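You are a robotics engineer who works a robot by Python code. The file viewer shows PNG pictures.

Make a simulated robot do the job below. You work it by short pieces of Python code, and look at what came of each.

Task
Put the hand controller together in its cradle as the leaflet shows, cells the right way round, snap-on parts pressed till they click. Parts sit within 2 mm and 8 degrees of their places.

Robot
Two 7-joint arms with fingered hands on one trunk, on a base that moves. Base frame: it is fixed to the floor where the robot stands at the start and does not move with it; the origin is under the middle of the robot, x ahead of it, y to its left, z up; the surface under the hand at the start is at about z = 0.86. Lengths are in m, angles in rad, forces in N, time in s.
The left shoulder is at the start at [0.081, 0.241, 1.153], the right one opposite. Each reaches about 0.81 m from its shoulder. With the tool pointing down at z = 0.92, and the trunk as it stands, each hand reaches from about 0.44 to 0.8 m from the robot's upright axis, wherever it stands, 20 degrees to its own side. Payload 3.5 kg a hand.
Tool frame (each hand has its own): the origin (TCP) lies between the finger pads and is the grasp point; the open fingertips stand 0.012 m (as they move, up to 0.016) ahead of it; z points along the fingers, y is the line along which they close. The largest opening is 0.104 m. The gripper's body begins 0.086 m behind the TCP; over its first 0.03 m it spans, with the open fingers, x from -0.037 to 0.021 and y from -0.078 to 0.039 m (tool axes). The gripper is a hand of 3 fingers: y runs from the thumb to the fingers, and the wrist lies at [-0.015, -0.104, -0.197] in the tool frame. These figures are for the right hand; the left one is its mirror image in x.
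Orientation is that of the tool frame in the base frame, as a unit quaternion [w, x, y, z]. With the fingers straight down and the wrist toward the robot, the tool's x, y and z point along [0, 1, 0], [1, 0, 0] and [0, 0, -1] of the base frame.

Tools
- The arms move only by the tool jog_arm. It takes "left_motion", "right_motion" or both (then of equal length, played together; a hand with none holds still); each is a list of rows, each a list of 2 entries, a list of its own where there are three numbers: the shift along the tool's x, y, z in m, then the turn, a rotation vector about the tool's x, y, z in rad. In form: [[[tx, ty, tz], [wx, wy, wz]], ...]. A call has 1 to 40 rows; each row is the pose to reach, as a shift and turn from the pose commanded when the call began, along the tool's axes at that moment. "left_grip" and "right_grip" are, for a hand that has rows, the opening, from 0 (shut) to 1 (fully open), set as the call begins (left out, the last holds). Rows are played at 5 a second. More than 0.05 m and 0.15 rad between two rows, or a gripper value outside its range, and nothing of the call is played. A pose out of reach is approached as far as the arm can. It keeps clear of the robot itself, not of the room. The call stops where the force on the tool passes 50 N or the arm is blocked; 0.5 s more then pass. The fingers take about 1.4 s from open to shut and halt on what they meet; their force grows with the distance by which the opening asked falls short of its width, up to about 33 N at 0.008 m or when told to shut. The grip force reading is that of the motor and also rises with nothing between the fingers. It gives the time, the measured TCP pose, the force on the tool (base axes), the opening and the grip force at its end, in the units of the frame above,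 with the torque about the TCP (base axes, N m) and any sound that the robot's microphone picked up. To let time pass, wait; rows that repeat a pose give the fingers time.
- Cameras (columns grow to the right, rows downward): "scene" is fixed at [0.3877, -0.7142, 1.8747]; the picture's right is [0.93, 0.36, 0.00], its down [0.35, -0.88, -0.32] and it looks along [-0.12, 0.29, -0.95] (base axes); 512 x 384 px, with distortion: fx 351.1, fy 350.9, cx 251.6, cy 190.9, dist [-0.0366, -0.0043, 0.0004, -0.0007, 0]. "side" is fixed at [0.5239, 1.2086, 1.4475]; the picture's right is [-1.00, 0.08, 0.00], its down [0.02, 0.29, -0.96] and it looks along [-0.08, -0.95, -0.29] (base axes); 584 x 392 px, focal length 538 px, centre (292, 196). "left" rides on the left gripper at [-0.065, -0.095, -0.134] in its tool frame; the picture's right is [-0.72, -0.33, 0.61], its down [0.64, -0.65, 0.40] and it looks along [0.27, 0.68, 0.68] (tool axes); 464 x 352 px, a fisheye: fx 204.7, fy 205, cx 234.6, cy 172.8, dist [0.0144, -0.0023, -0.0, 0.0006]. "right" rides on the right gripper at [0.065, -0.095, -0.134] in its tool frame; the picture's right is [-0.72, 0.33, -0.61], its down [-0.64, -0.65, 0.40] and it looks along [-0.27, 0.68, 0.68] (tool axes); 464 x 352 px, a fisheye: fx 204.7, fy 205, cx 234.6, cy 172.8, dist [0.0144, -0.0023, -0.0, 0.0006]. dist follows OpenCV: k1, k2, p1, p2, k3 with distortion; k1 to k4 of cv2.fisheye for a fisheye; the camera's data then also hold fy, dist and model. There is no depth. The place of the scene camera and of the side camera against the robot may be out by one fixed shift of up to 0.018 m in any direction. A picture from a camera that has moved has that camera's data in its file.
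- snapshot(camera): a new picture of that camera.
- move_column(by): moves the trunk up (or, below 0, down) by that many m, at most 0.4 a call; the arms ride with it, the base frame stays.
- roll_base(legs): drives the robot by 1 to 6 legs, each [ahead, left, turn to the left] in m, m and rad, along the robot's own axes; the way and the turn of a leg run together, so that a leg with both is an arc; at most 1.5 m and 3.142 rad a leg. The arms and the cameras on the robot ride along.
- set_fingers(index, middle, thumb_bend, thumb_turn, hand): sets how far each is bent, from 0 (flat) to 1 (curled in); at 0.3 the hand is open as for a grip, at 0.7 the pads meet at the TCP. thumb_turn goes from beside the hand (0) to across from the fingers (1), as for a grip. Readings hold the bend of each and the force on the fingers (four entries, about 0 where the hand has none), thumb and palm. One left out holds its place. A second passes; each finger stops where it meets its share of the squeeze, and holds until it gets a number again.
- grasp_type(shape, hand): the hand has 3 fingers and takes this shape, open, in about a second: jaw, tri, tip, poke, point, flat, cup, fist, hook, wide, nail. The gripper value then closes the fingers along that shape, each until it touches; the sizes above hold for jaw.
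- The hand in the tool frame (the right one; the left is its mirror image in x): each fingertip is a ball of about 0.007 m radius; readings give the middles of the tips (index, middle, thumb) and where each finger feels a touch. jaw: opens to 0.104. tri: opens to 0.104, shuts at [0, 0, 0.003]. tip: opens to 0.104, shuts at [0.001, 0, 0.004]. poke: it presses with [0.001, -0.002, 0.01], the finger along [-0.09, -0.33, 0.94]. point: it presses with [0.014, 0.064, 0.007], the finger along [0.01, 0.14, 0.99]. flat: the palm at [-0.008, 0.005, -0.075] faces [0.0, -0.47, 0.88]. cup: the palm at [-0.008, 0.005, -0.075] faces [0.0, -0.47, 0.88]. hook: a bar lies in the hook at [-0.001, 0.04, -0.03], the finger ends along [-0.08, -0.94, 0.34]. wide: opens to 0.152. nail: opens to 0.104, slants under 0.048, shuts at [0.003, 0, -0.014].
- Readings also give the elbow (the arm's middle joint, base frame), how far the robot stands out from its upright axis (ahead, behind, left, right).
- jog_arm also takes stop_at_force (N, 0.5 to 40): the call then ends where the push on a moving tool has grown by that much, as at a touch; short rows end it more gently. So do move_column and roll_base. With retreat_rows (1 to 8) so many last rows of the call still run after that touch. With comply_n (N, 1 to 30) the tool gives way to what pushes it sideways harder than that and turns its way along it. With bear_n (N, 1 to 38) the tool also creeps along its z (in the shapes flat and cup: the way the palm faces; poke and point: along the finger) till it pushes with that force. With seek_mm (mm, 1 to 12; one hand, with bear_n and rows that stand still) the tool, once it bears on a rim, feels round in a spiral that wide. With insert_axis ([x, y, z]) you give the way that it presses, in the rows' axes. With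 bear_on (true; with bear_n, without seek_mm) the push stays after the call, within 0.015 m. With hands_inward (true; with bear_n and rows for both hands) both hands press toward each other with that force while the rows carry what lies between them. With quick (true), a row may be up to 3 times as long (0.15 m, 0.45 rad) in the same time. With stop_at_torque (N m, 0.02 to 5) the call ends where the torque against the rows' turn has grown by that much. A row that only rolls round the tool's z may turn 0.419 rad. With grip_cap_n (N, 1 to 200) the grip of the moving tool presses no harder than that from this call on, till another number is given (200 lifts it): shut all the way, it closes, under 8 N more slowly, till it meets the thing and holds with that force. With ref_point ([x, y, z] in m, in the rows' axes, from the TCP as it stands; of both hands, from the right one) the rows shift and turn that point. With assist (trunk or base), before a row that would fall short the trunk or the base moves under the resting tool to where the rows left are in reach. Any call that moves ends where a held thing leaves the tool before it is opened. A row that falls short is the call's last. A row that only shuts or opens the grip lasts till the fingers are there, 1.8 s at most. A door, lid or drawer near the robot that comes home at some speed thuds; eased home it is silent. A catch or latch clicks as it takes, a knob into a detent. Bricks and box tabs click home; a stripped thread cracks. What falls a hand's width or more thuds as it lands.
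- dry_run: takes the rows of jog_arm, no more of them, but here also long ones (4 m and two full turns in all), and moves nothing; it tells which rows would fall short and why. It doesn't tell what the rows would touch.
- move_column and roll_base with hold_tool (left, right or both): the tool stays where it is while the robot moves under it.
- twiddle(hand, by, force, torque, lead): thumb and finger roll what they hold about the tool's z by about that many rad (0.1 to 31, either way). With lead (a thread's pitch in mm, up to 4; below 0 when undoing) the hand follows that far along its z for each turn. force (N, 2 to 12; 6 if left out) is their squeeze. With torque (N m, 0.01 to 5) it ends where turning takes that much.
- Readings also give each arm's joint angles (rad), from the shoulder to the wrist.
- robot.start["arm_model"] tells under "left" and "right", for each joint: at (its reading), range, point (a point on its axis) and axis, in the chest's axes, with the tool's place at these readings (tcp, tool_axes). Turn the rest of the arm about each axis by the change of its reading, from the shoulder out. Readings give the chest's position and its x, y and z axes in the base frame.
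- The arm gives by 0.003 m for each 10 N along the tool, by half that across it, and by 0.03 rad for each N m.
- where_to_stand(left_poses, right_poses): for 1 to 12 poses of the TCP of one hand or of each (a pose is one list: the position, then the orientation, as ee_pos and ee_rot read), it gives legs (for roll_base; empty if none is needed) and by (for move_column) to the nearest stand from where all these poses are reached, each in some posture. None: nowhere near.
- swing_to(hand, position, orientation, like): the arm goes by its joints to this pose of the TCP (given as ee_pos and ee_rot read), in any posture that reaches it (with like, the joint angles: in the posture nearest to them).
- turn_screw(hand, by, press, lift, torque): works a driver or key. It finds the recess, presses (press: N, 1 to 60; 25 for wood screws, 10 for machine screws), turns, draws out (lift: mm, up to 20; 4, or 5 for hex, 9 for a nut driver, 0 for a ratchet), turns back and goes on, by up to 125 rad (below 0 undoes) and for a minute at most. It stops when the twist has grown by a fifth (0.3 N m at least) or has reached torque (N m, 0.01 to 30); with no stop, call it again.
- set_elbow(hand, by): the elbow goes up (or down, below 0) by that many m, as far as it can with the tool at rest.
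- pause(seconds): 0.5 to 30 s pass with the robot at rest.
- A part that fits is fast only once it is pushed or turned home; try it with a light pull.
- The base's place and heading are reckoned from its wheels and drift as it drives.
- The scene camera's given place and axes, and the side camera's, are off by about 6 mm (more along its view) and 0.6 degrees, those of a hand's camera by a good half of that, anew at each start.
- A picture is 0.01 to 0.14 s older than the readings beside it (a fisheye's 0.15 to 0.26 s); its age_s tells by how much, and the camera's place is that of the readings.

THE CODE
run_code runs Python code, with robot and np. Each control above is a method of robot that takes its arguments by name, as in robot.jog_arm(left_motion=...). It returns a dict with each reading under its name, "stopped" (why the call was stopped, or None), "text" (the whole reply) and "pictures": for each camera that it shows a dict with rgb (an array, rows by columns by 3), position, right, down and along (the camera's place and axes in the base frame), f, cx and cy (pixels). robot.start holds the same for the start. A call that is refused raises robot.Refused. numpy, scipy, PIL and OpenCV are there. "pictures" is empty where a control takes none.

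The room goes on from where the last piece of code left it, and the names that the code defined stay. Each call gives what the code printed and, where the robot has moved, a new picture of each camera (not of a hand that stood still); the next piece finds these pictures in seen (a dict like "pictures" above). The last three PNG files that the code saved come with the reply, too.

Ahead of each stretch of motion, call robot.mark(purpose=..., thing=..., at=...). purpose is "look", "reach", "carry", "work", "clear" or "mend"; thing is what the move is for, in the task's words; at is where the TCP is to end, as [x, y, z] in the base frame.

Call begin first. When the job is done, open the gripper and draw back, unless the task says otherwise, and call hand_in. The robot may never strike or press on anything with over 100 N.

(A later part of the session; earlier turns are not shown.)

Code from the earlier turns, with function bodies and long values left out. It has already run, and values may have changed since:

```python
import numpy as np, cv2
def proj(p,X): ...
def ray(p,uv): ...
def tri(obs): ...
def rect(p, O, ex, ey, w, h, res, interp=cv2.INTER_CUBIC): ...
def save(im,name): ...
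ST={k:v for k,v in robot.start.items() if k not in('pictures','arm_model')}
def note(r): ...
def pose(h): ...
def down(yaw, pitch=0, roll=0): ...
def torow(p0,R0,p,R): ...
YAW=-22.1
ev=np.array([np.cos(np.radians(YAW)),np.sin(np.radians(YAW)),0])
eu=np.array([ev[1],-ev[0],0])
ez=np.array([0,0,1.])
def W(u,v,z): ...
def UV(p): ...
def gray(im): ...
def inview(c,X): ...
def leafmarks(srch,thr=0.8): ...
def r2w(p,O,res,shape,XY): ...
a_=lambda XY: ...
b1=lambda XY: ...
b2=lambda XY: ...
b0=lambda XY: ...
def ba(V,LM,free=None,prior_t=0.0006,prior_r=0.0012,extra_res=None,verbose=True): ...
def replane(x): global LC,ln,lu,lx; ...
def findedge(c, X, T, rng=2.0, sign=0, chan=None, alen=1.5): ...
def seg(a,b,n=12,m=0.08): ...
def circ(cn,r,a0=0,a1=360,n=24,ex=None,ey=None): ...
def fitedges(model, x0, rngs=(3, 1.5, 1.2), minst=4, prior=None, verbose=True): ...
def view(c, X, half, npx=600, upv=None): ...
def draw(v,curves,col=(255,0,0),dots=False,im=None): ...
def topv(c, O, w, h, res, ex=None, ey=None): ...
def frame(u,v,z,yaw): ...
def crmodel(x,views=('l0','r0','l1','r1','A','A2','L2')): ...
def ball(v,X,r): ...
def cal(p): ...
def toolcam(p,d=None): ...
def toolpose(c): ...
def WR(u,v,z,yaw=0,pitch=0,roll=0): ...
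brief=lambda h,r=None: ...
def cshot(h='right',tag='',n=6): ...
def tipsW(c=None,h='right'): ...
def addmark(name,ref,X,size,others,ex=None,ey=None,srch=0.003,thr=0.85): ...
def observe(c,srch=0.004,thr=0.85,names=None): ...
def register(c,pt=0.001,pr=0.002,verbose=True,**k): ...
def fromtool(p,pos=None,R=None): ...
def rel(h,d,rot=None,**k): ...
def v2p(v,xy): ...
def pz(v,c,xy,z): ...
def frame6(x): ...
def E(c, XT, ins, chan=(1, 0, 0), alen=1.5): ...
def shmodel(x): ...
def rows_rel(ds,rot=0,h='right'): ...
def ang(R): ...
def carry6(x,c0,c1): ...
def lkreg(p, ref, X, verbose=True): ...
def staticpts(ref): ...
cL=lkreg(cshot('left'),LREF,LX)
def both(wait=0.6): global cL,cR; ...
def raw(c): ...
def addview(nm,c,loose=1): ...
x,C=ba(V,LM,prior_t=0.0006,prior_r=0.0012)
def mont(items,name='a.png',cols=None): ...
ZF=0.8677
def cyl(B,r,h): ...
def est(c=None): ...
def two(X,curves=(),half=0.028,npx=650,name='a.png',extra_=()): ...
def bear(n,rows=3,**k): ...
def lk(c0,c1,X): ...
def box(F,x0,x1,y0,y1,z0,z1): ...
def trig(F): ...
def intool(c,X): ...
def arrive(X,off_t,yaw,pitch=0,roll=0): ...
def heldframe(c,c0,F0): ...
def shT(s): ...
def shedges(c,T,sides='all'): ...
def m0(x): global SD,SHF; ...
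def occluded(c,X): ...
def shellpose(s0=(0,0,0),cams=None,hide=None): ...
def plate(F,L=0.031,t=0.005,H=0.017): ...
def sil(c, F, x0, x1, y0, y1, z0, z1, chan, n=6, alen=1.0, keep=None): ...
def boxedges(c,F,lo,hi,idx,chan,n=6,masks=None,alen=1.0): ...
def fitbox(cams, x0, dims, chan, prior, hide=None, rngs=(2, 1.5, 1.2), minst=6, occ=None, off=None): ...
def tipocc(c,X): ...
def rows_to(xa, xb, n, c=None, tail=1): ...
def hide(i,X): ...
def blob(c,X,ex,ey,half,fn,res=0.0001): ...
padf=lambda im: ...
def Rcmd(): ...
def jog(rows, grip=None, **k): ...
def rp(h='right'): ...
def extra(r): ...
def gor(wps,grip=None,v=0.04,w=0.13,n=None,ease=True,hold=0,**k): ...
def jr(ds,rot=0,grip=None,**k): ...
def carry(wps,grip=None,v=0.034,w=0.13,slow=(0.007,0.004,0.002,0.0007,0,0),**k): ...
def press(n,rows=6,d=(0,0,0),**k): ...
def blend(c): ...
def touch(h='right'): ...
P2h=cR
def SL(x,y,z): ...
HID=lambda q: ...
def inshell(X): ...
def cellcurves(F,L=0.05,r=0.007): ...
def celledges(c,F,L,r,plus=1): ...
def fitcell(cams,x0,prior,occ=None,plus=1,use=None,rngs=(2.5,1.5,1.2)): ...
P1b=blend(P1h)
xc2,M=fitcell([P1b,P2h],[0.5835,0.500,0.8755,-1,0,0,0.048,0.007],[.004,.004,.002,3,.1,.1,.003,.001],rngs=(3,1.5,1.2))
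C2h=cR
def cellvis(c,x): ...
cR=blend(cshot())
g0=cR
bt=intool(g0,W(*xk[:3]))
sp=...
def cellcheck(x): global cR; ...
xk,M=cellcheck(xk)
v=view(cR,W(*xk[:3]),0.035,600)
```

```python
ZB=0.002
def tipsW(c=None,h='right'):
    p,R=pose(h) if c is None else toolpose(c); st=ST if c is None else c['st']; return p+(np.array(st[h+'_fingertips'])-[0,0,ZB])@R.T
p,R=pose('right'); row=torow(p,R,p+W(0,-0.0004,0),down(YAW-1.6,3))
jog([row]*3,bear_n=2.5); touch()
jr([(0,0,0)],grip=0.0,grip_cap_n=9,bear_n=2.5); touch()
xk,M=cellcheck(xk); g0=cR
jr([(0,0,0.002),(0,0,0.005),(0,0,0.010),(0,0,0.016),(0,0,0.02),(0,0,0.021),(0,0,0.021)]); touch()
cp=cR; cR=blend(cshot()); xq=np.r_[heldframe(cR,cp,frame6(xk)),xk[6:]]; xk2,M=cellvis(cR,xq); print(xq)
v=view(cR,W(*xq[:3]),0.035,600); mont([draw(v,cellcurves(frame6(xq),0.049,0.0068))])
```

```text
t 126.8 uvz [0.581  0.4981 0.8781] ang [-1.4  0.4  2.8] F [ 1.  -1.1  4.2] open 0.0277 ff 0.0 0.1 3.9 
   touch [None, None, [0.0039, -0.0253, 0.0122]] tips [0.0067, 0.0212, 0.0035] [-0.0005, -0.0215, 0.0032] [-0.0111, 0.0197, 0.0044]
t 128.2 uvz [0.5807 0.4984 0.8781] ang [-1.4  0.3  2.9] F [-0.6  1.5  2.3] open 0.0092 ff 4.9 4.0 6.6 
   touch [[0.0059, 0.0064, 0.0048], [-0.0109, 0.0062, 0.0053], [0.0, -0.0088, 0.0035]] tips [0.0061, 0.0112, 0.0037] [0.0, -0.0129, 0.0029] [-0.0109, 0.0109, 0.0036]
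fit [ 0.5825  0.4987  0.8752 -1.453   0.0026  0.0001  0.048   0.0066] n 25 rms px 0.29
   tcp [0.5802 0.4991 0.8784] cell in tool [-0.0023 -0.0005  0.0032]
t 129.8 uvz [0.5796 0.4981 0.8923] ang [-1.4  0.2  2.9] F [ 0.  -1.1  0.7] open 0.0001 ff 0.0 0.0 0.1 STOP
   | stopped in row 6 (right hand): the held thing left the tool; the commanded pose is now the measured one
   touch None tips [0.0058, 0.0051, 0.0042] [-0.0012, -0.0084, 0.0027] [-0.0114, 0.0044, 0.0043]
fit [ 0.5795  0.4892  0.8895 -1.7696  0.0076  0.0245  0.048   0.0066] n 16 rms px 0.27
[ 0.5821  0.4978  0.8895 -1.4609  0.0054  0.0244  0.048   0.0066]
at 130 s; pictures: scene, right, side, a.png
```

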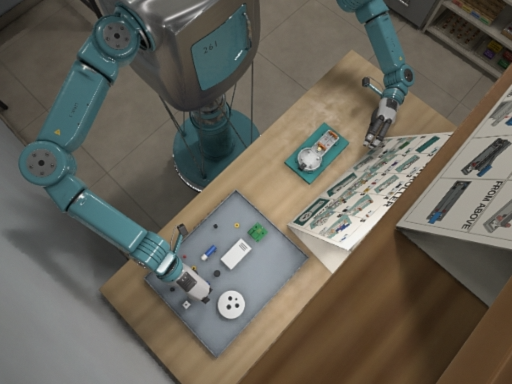

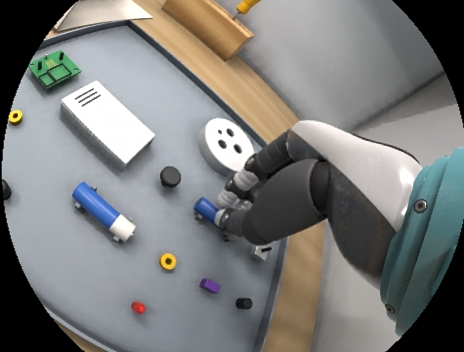

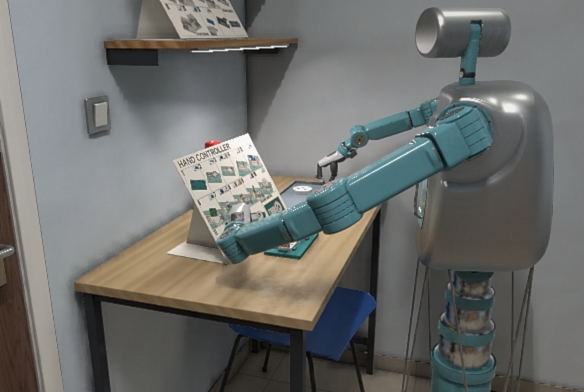

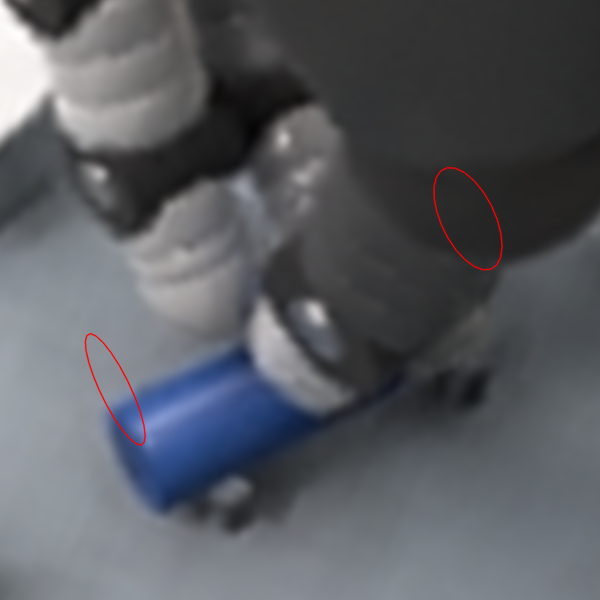

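```python
robot.mark(purpose='mend',thing='cell',at=W(0.583,0.4985,0.87).tolist())
p=UV(pose('right')[0])
gor([WR(0.583,p[1],0.911,-1.4,0)],v=0.012)
r=note(robot.grasp_type(shape='nail',hand='right')); rp(); touch(); print(ST['right_bend'],ST['right_fingertips'])
xk,M=cellcheck(np.r_[0.583,0.4985,0.8752,-1.5,0,0,xk[6:]])
v=view(cR,W(*xk[:3]),0.04,600); mont([draw(v,[m[1] for m in M],dots=True)])
```

```text
t 130.9 uvz [0.5823 0.498  0.9117] ang [-1.5  0.3 -0. ] F [-2.  -0.2 -0.1] open 0.0001 ff 0.0 0.0 0.0 
t 131.8 uvz [0.5822 0.498  0.9116] ang [-1.5  0.3 -0. ] F [-0.4 -0.4  0.4] open 0.0966 ff 0.0 0.1 0.1 
   touch None tips [0.0014, 0.0561, 0.0031] [-0.0001, -0.0549, 0.0018] 
[0.32, 0.92, 0.32, 1.0] [[0.0014, 0.0561, 0.0031], [-0.0084, -0.0037, -0.0461], [-0.0001, -0.0549, 0.0018]]
fit [ 0.5825  0.4977  0.8752 -1.5846  0.0014  0.      0.048   0.0065] n 35 rms px 0.18
   tcp [0.5823 0.4981 0.9116] cell in tool [-0.0002 -0.0004  0.0365]
at 132 s; pictures: scene, right, side, a.png
```

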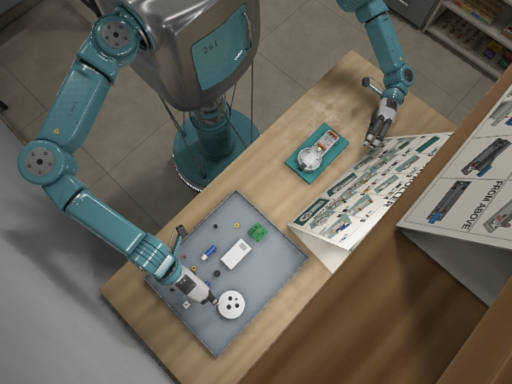

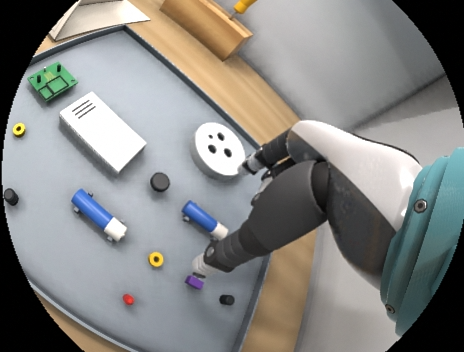

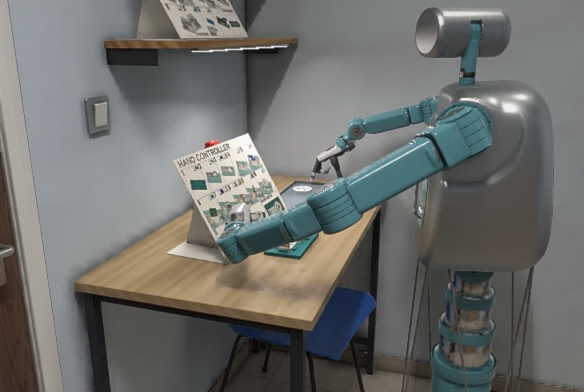

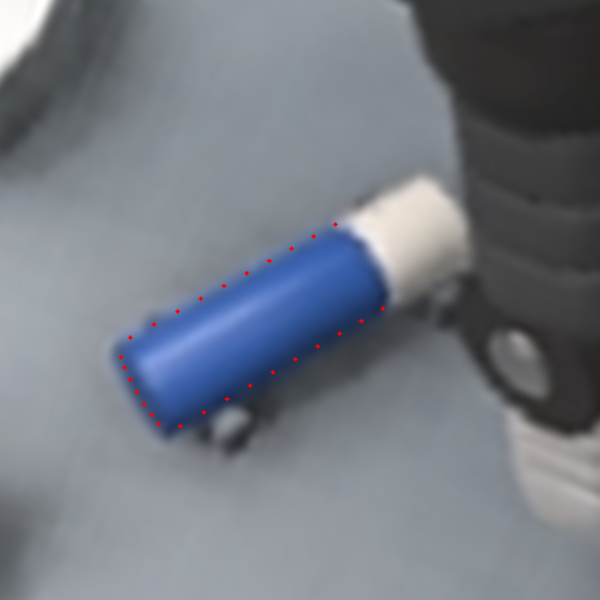

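```python
est()
jr([(0.001,0,-z) for z in(0.001,0.003,0.006,0.010,0.014,0.018,0.021,0.0225,0.023,0.023)],grip=0.235); touch(); print(ST['right_bend'])
xk,M=cellcheck(xk); tp=tipsW(cR); print(UV(tp))
v=view(cR,W(*xk[:3])+ez*0.015,0.045,700); mont([draw(v,[ball(v,t,0.007) for t in tp[[0,2]]])])
```

```text
t 134.2 uvz [0.5838 0.4978 0.8883] ang [-1.5  0.3 -0. ] F [ 0.2 -0.3  0.6] open 0.0239 ff 0.0 0.0 0.1 
   touch None tips [0.0021, 0.0183, -0.0137] [0.0015, -0.0202, -0.0156] 
[0.72, 0.93, 0.5, 1.0]
fit [ 0.5829  0.498   0.8752 -1.7424  0.0026  0.0001  0.048   0.0066] n 32 rms px 0.07
   tcp [0.5846 0.4985 0.8879] cell in tool [ 0.0018 -0.0005  0.0126]
[[0.5829 0.5168 0.9035]
 [0.5921 0.4939 0.9364]
 [0.5826 0.4783 0.9055]]
at 134 s; pictures: scene, right, side, a.png
```

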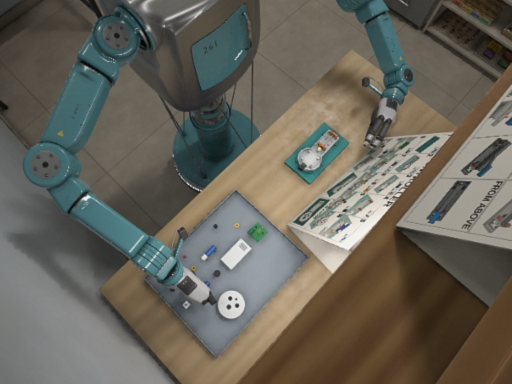

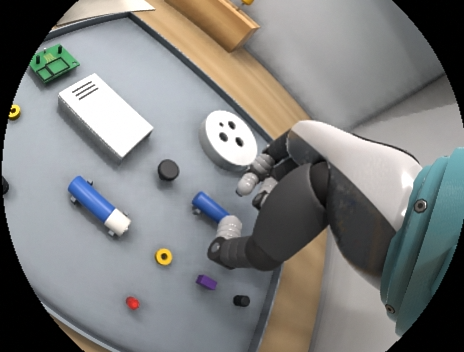

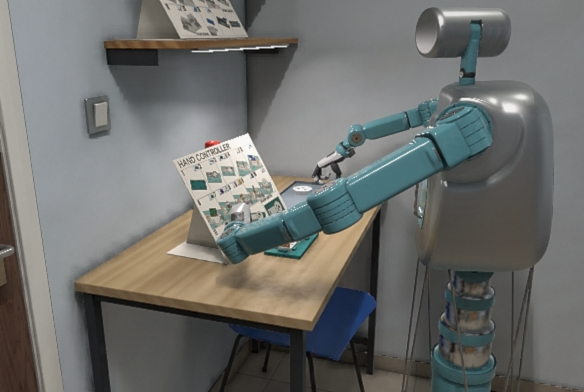

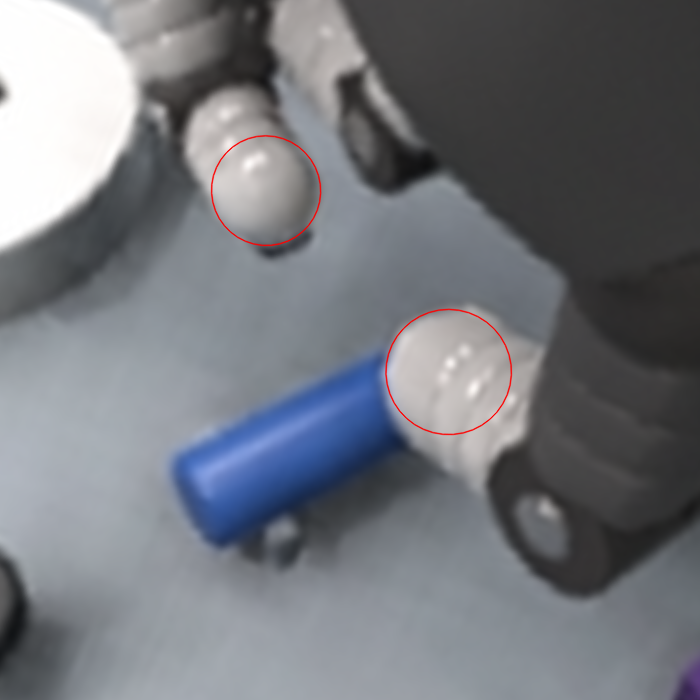

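```python
d=ray(v,np.array([540.,520])); J=v['position']+d*((0.5826-0.0085)-v['position']@eu)/(d@eu); print('thumb joint',UV(J),intool(cR,J))
purp=(0,-1,1)
xpu,M=fitbox([P2h,C2h,C['Br']],[0.601,0.4435,ZF,-1,0,0],[0.014,0.009,0.010],(0.3,-1,0.7),[.004,.004,.0005,4,.1,.1,.003,.003,.003],rngs=(4,2,1.2),minst=4)
vs=[view(c,W(*xpu[:3])+ez*0.005,0.018,330) for c in(P2h,C2h,C['Br'],cR)]
mont([draw(v,[m[1] for m in M if m[0] is v['src']],dots=True) for v in vs])
```

```text
thumb joint [0.5741 0.4539 0.9135] [ 0.0093 -0.0449 -0.0256]
fit [ 0.5994  0.4424  0.8709  0.4209 -0.0064 -0.0095  0.0136  0.0061  0.0074] n 87 rms px 0.29
at 134 s; pictures: a.png
```

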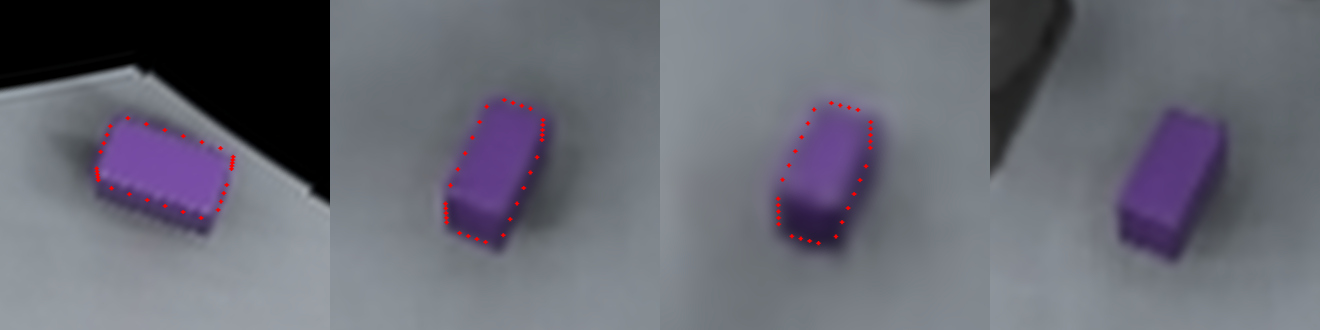

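```python
est(); p,R=pose('right'); R1=down(YAW-1.6,2); ref=np.array([0.0018,-0.001,-0.0167]); cur=p+R@ref
rows=[torow(p,R,W(0.5828,0.498,z)-R1@ref,R1) for z in(0.900,0.893,0.886,0.881,0.8785)]
jog(rows)
jr([(0,0,0)]*4,bear_n=3); touch()
jr([(0,0,0)],grip=0.0,grip_cap_n=5,bear_n=3); touch()
xk,M=cellcheck(xk); g0=cR
jr([(0,0,0.004),(0,0,0.011),(0,0,0.019),(0,0,0.024),(0,0,0.025),(0,0,0.025)]); touch()
cp=cR; cR=blend(cshot()); xq=np.r_[heldframe(cR,cp,frame6(xk)),xk[6:]]; print(xq)
v=view(cR,W(*xq[:3]),0.04,600); mont([draw(v,cellcurves(frame6(xq),0.049,0.0068))])
```

```text
t 135.5 uvz [0.5834 0.4995 0.8622] ang [-1.4 -0.1  2. ] F [-0.2  0.2  0. ] open 0.0246 ff 0.0 0.0 0.0 
t 136.8 uvz [0.5849 0.4998 0.8589] ang [-1.4 -0.1  2. ] F [-1.2 -0.8  0.9] open 0.0246 ff 0.0 0.0 1.8 
   touch [None, None, [0.0003, -0.0218, -0.0067]] tips [0.002, 0.0189, -0.013] [0.0023, -0.0198, -0.0152] 
t 138.4 uvz [0.585  0.4994 0.8587] ang [-1.4 -0.2  2.1] F [-0.4  0.4  2.7] open 0.0095 ff 8.2 0.1 5.7 
   touch [[0.0037, 0.007, -0.0119], None, [0.0035, -0.0071, -0.0154]] tips [0.0027, 0.0106, -0.0135] [0.0029, -0.014, -0.0159] 
fit [ 0.5837  0.4977  0.8752 -1.8219  0.0056  0.0002  0.048   0.0066] n 27 rms px 0.27
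   tcp [0.5848 0.4989 0.8587] cell in tool [ 0.0011 -0.0007 -0.0165]
t 139.8 uvz [0.5838 0.4991 0.8825] ang [-1.4 -0.1  2. ] F [-1.   0.3 -0.4] open 0.009 ff 4.8 0.0 4.8 
   touch [[0.0034, 0.0056, -0.0145], None, [0.0031, -0.008, -0.015]] tips [0.0024, 0.0109, -0.0136] [0.0029, -0.014, -0.0159] 
[ 0.5821  0.4982  0.8988 -1.8351 -0.0194  0.0534  0.048   0.0066]
at 140 s; pictures: scene, right, side, a.png
```

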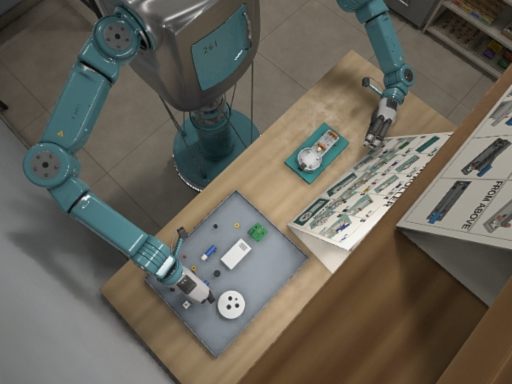

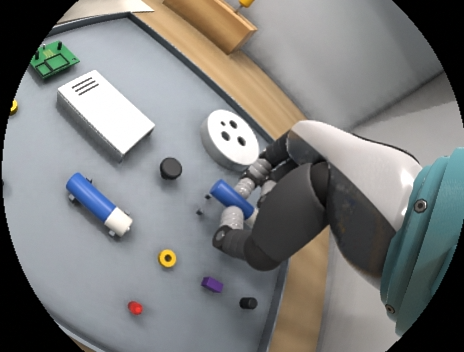

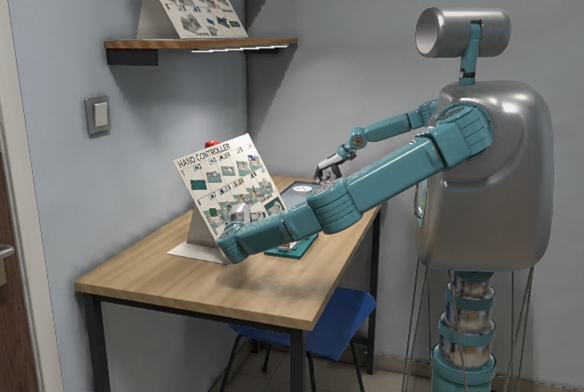

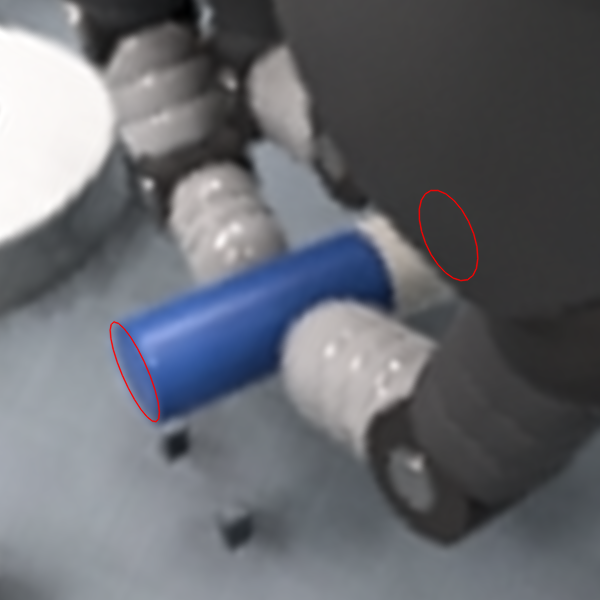

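```python
est(); g0=cR; xk=xq.copy(); bt=intool(g0,W(*xk[:3]))
sp=np.array([0.0007,0.0005,0.27]); BAYF=SL(-84.9,10,12.1); yaw=-1.17+sp[2]
tgt=arrive(BAYF+ez*0.0205,bt,yaw+(ang(toolpose(g0)[1])[0]-xk[3]),2); print(UV(tgt[0]))
robot.mark(purpose='carry',thing='cell',at=(tgt[0]-ez*0.014).tolist())
r=carry([WR(0.57,0.497,0.903,-1.4,2),WR(0.33,0.482,0.912,-1,2),WR(0.06,0.481,0.91,-1,2),tgt],v=0.034); touch()
if not r['stopped']:
    both(0); xq=np.r_[heldframe(cR,g0,frame6(xk)),xk[6:]]; print(xq); sp=shellpose(sp,hide=HID)
    vs=two(BAYF+ez*0.012,cellcurves(frame6(xq),0.049,0.0068),half=0.04)
```

```text
[0.0121 0.4828 0.8897]
t 145.1 uvz [0.0124 0.4833 0.8863] ang [-0.6 -0.2  1.9] F [ 0.5 -0.4 -0.7] open 0.0093 ff 5.2 0.0 5.3 
   touch [[0.0028, 0.006, -0.0134], None, [0.0017, -0.0085, -0.0148]] tips [0.003, 0.0093, -0.0142] [0.0019, -0.0143, -0.0163] 
reg n 53 rms px 0.07 d [-0.7  0.2  0.7 -0.1 -0.8 -0.9] tcp [0.0126 0.4832 0.8859]
   reg ang [-0.73 -0.23  1.85] cam [0.0129 0.4831 0.8869]
[ 0.0115  0.482   0.9024 -1.219   0.0388 -0.2392  0.048   0.0066]
fit [0.0004 0.     0.0528] n 29 rms px 0.24
at 145 s; pictures: scene, right, side, a.png
```

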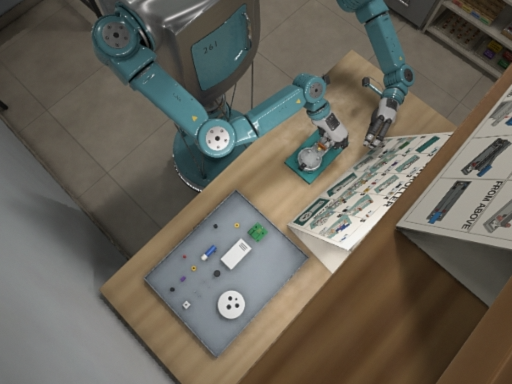

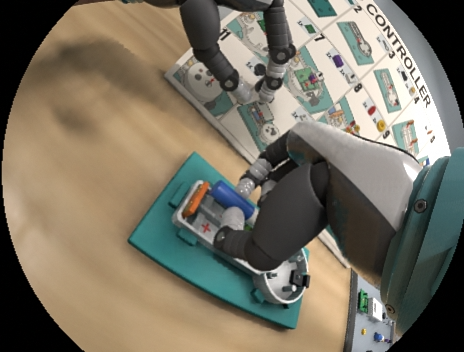

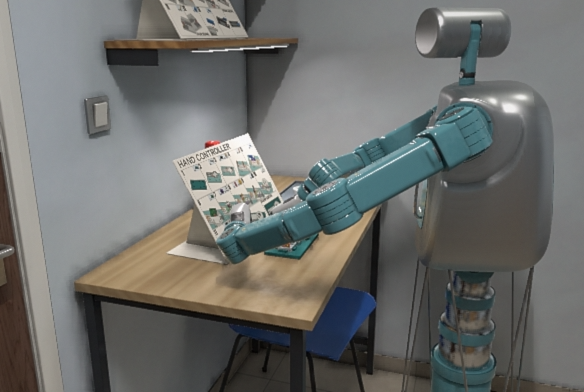

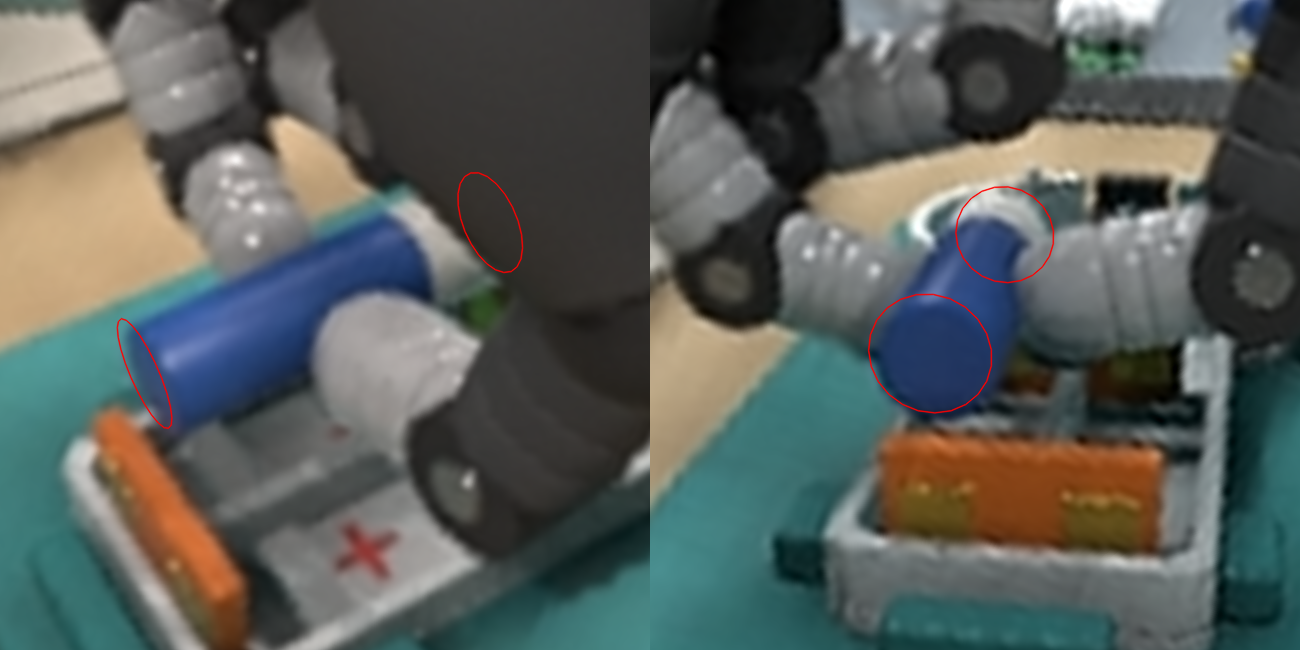

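```python
def tailplate():
    xx,M=fitbox([cR,cL],np.r_[UV(SL(-112.4,0,4.0)),0,-1,0],[0.0038,0.0297,0.0165],(1,0,-1),[.003,.003,.0005,2,2,1,.0001,.0002,.0001],lambda i,X:(UV(X)[:,2]<0.886),minst=4,occ=[1,1]); return xx,M
xt_,M0=tailplate(); print(inshell(W(*xt_[:3])).round(1))
blue=(-1,0,1)
def endmodel(x):
    F=frame6(x); L=0.0485; r=x[6]; out=[]
    out+=celledges(cR,F,L,r)[:3]
    out.append(E(cL,circ(F(-L/2,0,0),r,20,160,9,F.R[:,1],-F.R[:,2]),F(-L/2,0,0),blue))
    out+=[(e[0],e[1][:5],e[2][:5],e[3]) for e in celledges(cL,F,L,r)[:2]]
    return [(e[0],e[1][:4],e[2][:4],e[3]) if j<2 else e for j,e in enumerate(out)]
xe=fitedges(endmodel,np.r_[xq[:6],0.0068],(2,1.5,1.2),prior=[.003,.003,.003,2,2,.01,.0003]); F=frame6(xe)
print('blue end',inshell(F(-0.02425,0,0)).round(1),'white end',inshell(F(0.02425,0,0)).round(1))
vs=[view(c,F(-0.02,0,-0.008),0.028,650) for c in(cR,cL)]
mont([draw(v,[m[1] for m in endmodel(xe)+M0 if m[0] is v['src']],dots=True) for v in vs])
im=rect(P2h,W(xc2[0],xc2[1],0.8755),eu,-ev,0.064,0.02,0.00005,cv2.INTER_LANCZOS4); save(im,'b.png')
```

```text
fit [-0.0167  0.4719  0.8775 -0.858  -0.7082 -0.3485  0.0038  0.0297  0.0165] n 37 rms px 0.12
[-112.1    0.     3.8]
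fit [ 0.0142  0.4821  0.9021 -0.3873 -2.9564 -0.2392  0.0069] n 33 rms px 0.31
blue end [-105.6   10.5   27.2] white end [-57.2  11.2  29.7]
at 145 s; pictures: a.png, b.png
```

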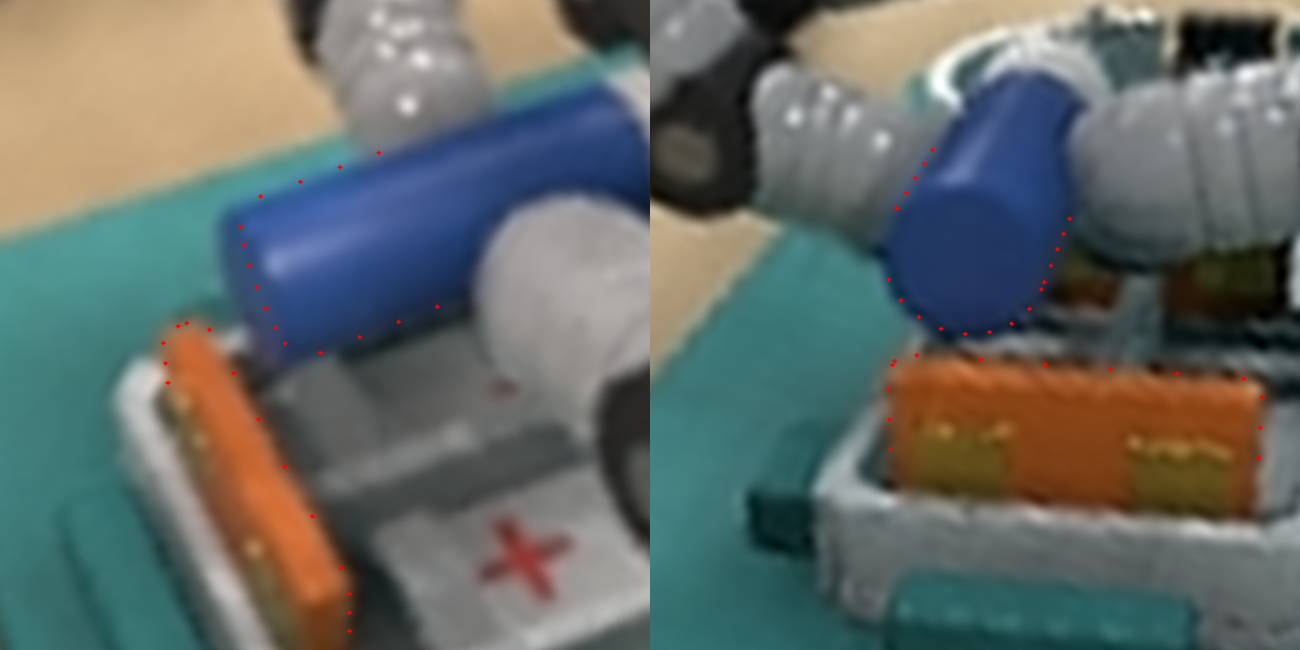

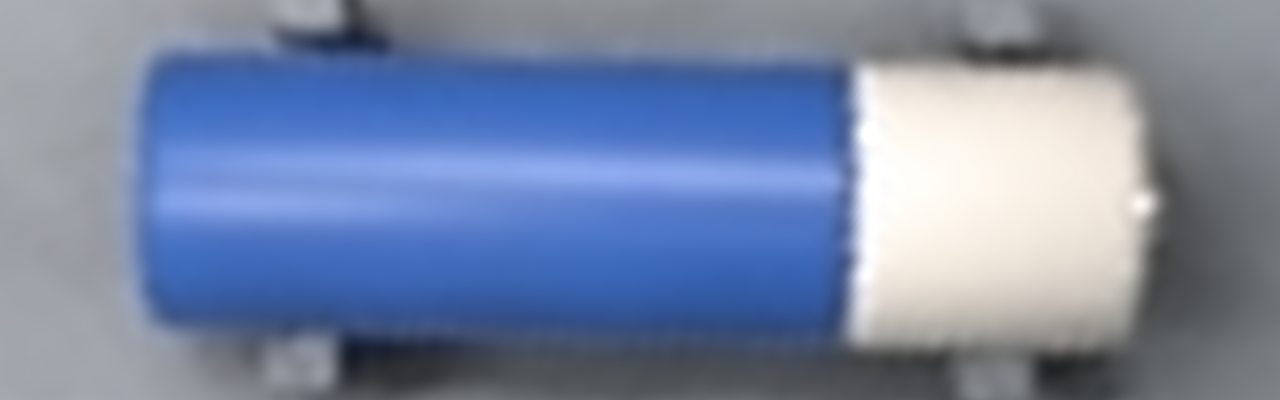

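```python
CL=0.0492; CRad=0.007
def celledges2(c,F,plus=1,sides=(-0.47,0.15)):
    L,r=CL,CRad; ax=F.R[:,0]; d=c['position']-F.O; d-=ax*(d@ax); D=np.linalg.norm(d); d/=D; n=np.cross(ax,d); out=[]; bl=(-0.3,-0.7,1)
    for s in(-1,1):
        o=F.O+r*(n*s*np.sqrt(1-(r/D)**2)+d*r/D); out.append(E(c,seg(o+ax*plus*L*sides[0],o+ax*plus*L*sides[1],10,0),F.O,bl))
    a=np.radians(np.linspace(-55,55,7))[:,None]
    def arc(x,dd,rr): return (F(x,0,0)+rr*(np.cos(a)*dd+np.sin(a)*n),-np.sin(a)*dd+np.cos(a)*n)
    fb=(c['position']-F(-plus*L/2,0,0))@ax*-plus>0
    out.append(E(c,arc(-plus*L/2,-d if fb else d,r-0.0002),F.O,bl))
    out.append(E(c,arc(plus*(0.035-L/2),d,r),F(plus*L/2,0,0),(1,0,0)))
    return out
def fitcell2(cams,x0,prior,plus=1,occ=None,drop=(),rngs=(2,1.5,1.2)):
    x0=np.array(x0[:6],float); md0=lambda x:[e for c in cams for e in celledges2(c,frame6(x),plus)]
    ms=[(~nailocc(e[0],e[1]) if (occ is None or occ[j//4]) else np.ones(len(e[1]),bool))&(j not in drop) for j,e in enumerate(md0(x0))]
    md=lambda x:[(e[0],e[1][m],e[2][m],e[3]) for e,m in zip(md0(x),ms) if m.any()]
    x=fitedges(md,x0,rngs,minst=4,prior=prior); return x,md(x)
def nailocc(c,X):
    p,R=toolpose(cR); tp=np.array(cR['st']['right_fingertips'])-[0,0,ZB]; S=[]
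    if cR['st']['right_shape']!='nail': return tipocc(c,X)
    for t,j,k in((tp[0],tp[0]+[0,0.02,-0.006],(0,0.045,-0.06)),(tp[2],tp[2]+[0,-0.025,-0.008],(0,-0.03,-0.07))):
        for a in np.linspace(0,1,6): S.append(np.r_[p+R@(t*(1-a)+j*a),0.008+0.002*a]); S.append(np.r_[p+R@(j*(1-a)+np.array(k)*a),0.011+0.012*a])
    S=np.array(S); d=X-c['position']; D=np.linalg.norm(d,axis=1); d/=D[:,None]; q=S[:,:3]-c['position']; t=d@q.T
    dist=np.sqrt(np.maximum((q*q).sum(1)[None]-t*t,0)); return ((dist<S[None,:,3])&(t>0)&(t<D[:,None]+0.006)).any(1)
xz,M=fitcell2([P1b,P2h],xc2,[.003,.003,.001,2,.1,.01],occ=[0,0])
xe,M=fitcell2([cR,cL],xq,[.003,.003,.003,2,2,.01]); F=frame6(xe)
print('blue end',inshell(F(-CL/2,0,0)).round(1),'nub',inshell(F(CL/2+0.0013,0,0)).round(1))
vs=[view(c,F(-0.01,0,-0.005),0.032,650) for c in(cR,cL)]
mont([draw(v,[m[1] for m in M if m[0] is v['src']],dots=True) for v in vs])
```

```text
fit [ 0.5829  0.5002  0.8736 -1.4224 -0.0586 -0.    ] n 74 rms px 0.32
fit [ 0.0128  0.4827  0.9012  1.96    0.7441 -0.2392] n 44 rms px 0.38
blue end [-107.3   10.    27.8] nub [-56.9  12.7  27.2]
at 145 s; pictures: a.png
```

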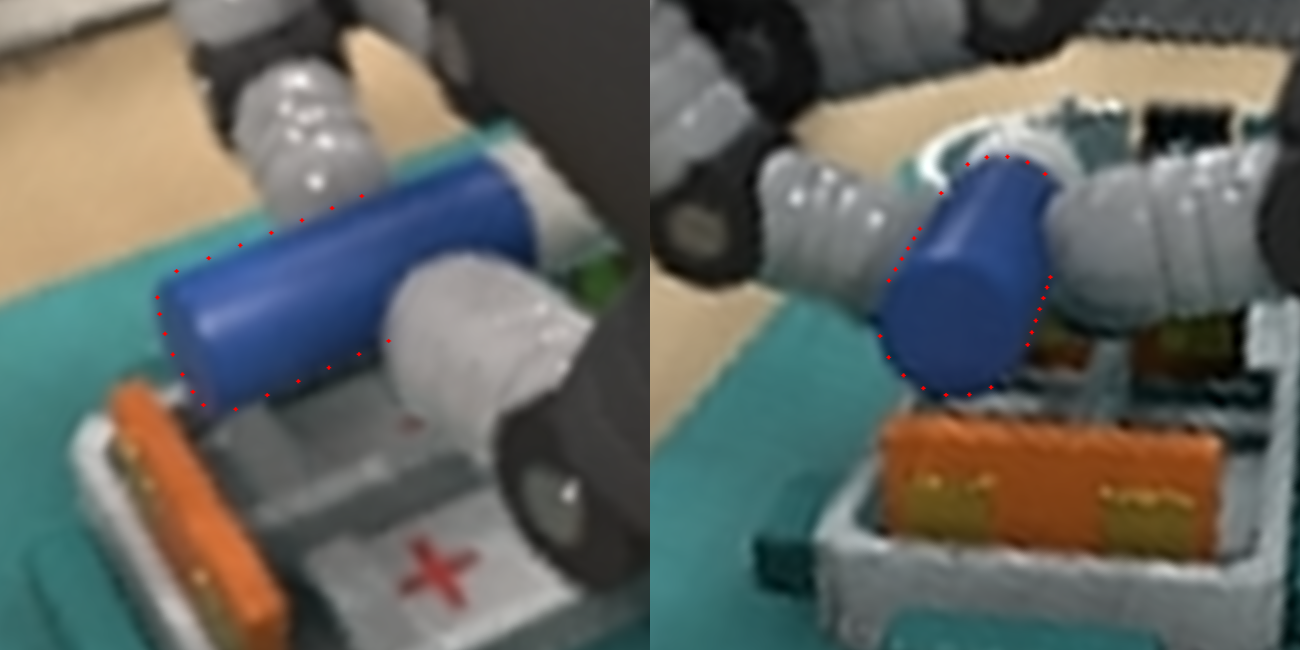

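```python
for CRad in(0.0068,0.0066,0.0064):
    xe,M=fitcell2([cR,cL],xq,[.003,.003,.003,2,2,.01]); F=frame6(xe)
    print(CRad,'blue end',inshell(F(-CL/2,0,0)).round(1),'nub',inshell(F(CL/2+0.0013,0,0)).round(1))
    xz,_=fitcell2([P1b,P2h],xc2,[.003,.003,.001,2,.1,.01],occ=[0,0])
CRad=0.0066; xe,M=fitcell2([cR,cL],xq,[.003,.003,.003,2,2,.01])
print([ (np.round(((proj(c,X)-findedge(c,X,T_,1.5,**o)[0])*findedge(c,X,T_,1.5,**o)[1]).sum(1),1)).tolist() for c,X,T_,o in M])
```

```text
fit [ 0.0122  0.4816  0.9029 -0.6227 -3.6896 -0.2392] n 45 rms px 0.41
0.0068 blue end [-107.9   10.1   27.7] nub [-57.5  10.5  30.9]
fit [ 0.5828  0.5001  0.8743 -1.3993 -0.0536 -0.    ] n 74 rms px 0.24
fit [ 0.012   0.4815  0.9033 -1.0282 -5.0685 -0.2392] n 46 rms px 0.50
0.0066 blue end [-108.    10.1   27.5] nub [-57.7  10.2  32. ]
fit [ 0.5828  0.5001  0.8749 -1.3809 -0.0478 -0.    ] n 74 rms px 0.27
fit [ 0.0115  0.4807  0.9042 -3.5496 -7.0597 -0.2392] n 47 rms px 0.61
0.0064 blue end [-108.4   10.4   27.5] nub [-58.3   8.2  33.7]
fit [ 0.5828  0.5001  0.8754 -1.3944 -0.0434 -0.    ] n 74 rms px 0.39
fit [ 0.012   0.4815  0.9033 -1.0282 -5.0685 -0.2392] n 46 rms px 0.50
[[0.4, 0.3, 0.3, 0.1, -0.3, -0.4, -0.5], [0.3, 0.2, 0.3, 0.3, 0.4, -1.5], [-1.4, -0.5, 0.1, 0.4, 0.6, 1.7, 1.7], [0.6, 0.6, 0.5, 0.4, 0.2, 0.1, -0.6], [0.5, 0.5, 0.3, 0.2, -0.0, -0.3, -0.8, -1.5], [0.1, -0.0, -0.0, 1.7, 1.8, 1.7, 1.6], [0.0, 0.3, 0.9, 1.2, 1.7]]
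at 145 s; pictures: none, as the robot has not moved
```

```python
def gam(v,g=0.6): v=dict(v); v['rgb']=255*(np.clip(v['rgb'],0,255)/255)**g; return v
X,e=tri([(vs[0],(187,347)),(vs[1],(302,329))]); print(inshell(X).round(1),e)
def cellov(x,r=0.0067,plus=1):
    F=frame6(x); return [circ(F(s*plus,0,0),r,ex=F.R[:,1],ey=F.R[:,2],n=40)[0] for s in(-CL/2,0.035-CL/2,CL/2)]
ax=np.array([np.cos(np.radians(-0.5)),np.sin(np.radians(-0.5)),0]); xe=np.r_[UV(X)+ax*CL/2,-0.5,0,0]
w=[gam(view(c,frame6(xe)(-0.006,0,0),(0.03,0.022),700)) for c in(cR,cL)]
mont([v['rgb'] for v in w]+[draw(v,cellov(xe)) for v in w],cols=2)
```

```text
[-107.7   10.    27.7] [array([0.42, 1.47]), array([-1.13, -1.1 ])]
at 145 s; pictures: a.png
```

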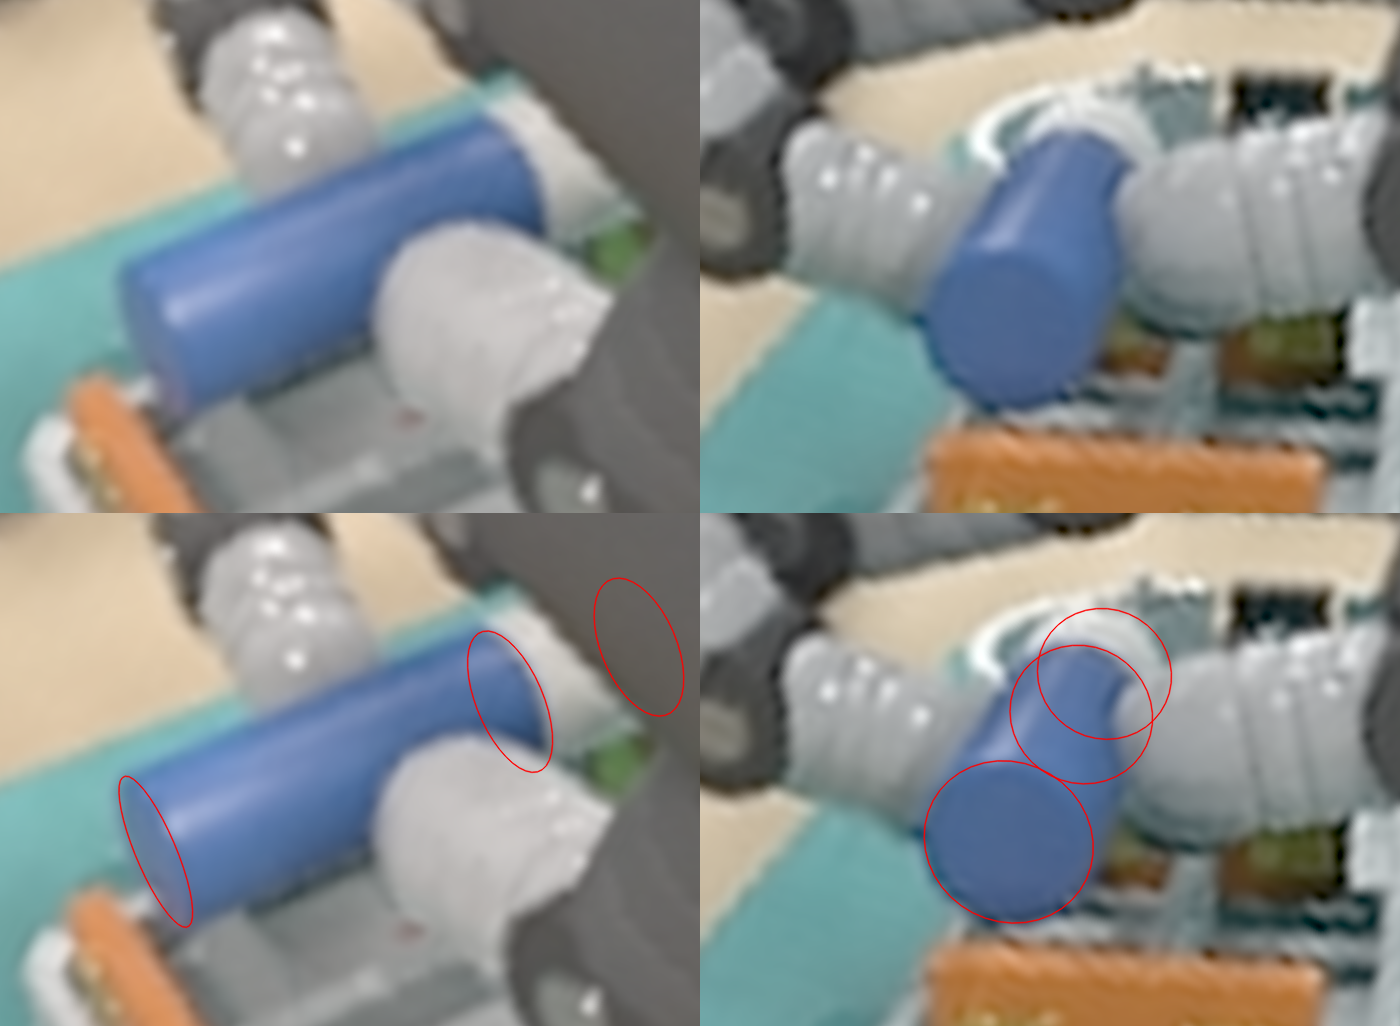

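```python
est(); dd=(-0.0017,-0.0011); cp=cR
jr([(*dd,0),(*dd,-0.0006),(*dd,-0.002),(*dd,-0.004),(*dd,-0.006),(*dd,-0.0075),(*dd,-0.008),(*dd,-0.008),(*dd,-0.008)],rot=-1.2,stop_at_force=2); touch(); both(0)
xe2=heldframe(cR,cp,frame6(xe)); F=frame6(xe2); print('blue end',inshell(F(-CL/2,0,0)).round(1))
w=[gam(view(c,frame6(xe2)(-0.006,0,0),(0.036,0.028),700)) for c in(cR,cL)]
mont([draw(v,cellov(xe2)[:2]) for v in w],cols=2)
```

```text
t 147.1 uvz [0.0098 0.4807 0.8775] ang [-1.8 -0.2  1.9] F [ 0.2  0.3 -0.4] open 0.0093 ff 5.3 0.0 5.3 
   touch [[0.0033, 0.0062, -0.0134], None, [0.002, -0.0081, -0.0155]] tips [0.003, 0.0093, -0.0142] [0.0019, -0.0143, -0.0163] 
reg n 52 rms px 0.10 d [-1.9  0.2  0.1 -0.9  0.5  0.9] tcp [0.0103 0.4814 0.8779]
   reg ang [-1.7  -0.18  1.85] cam [0.0114 0.4821 0.8792]
blue end [-109.9    8.6   19.7]
at 147 s; pictures: scene, right, side, a.png
```

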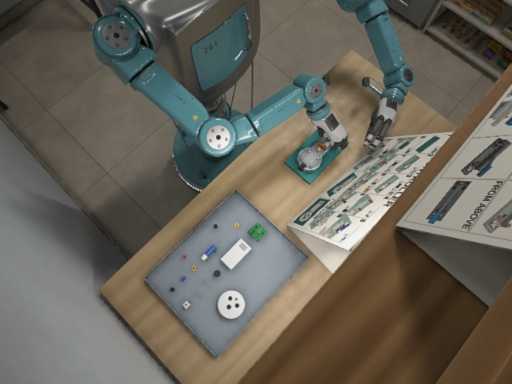

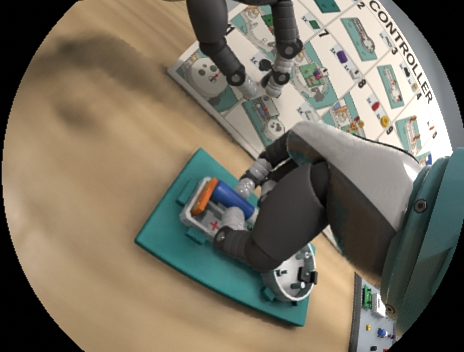

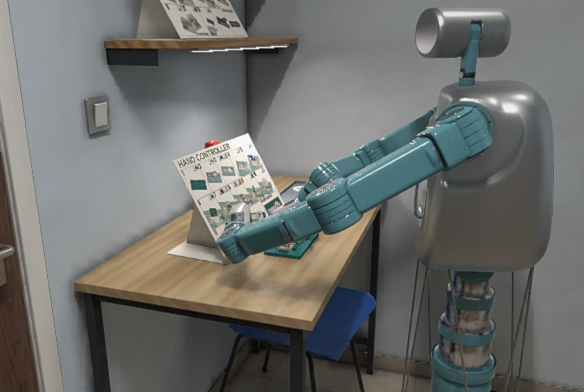

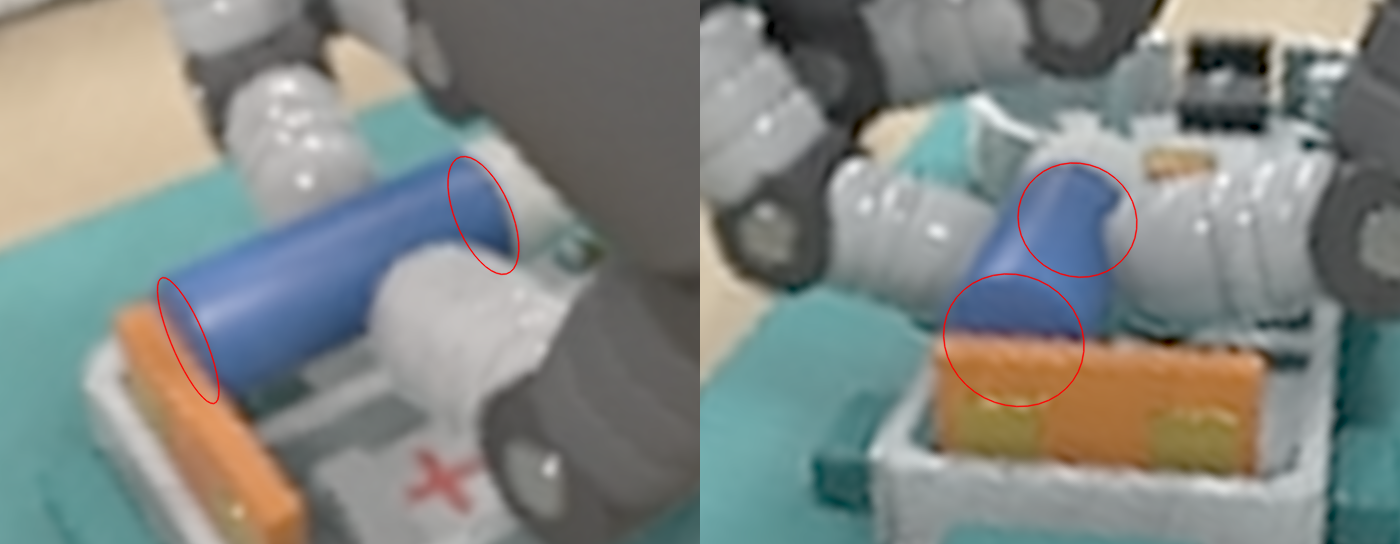

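```python
jr([(0.0002,0.0006,-0.001),(0.0002,0.0006,-0.002),(0.0002,0.0006,-0.0028)],stop_at_force=1.8); touch()
robot.mark(purpose='clear',thing='cell',at=W(0.0105,0.482,0.89).tolist())
jr([(0,0,0),(0,0,0),(0,0,0)],grip=0.19); touch(); both(0)
xs_=np.r_[UV(SL(-84.9,9.3,11.9)),-1,0,0]
w=[gam(view(c,frame6(xs_)(-0.006,0,0.004),(0.036,0.028),700)) for c in(cR,cL)]
mont([draw(v,cellov(xs_)[:2]) for v in w],cols=2)
```

```text
t 148.5 uvz [0.0111 0.4819 0.878 ] ang [-1.8 -0.2  1.9] F [ 0.1 -0.2 -0.4] open 0.0094 ff 5.6 0.1 5.9 STOP
   | stopped in row 3 (right hand): the force on the tool changed by as much as was asked; the commanded pose now lies on the row's line, as far along as t
   touch [[0.0028, 0.0059, -0.014], None, [0.0016, -0.0082, -0.0148]] tips [0.003, 0.0093, -0.0142] [0.0019, -0.0143, -0.0163] 
t 150.1 uvz [0.0111 0.4818 0.8779] ang [-1.8 -0.2  1.9] F [ 0.  -0.3 -0.2] open 0.0203 ff 0.0 0.0 0.4 
   touch [None, None, [-0.0016, -0.0121, -0.0066]] tips [0.0022, 0.0166, -0.0137] [0.0022, -0.0181, -0.0141] 
reg n 52 rms px 0.11 d [ 1.  -1.2  0.6 -0.6  0.7 -1.1] tcp [0.011  0.4822 0.8763]
   reg ang [-1.69 -0.18  1.9 ] cam [0.0107 0.4807 0.8755]
at 150 s; pictures: scene, right, side, a.png
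```

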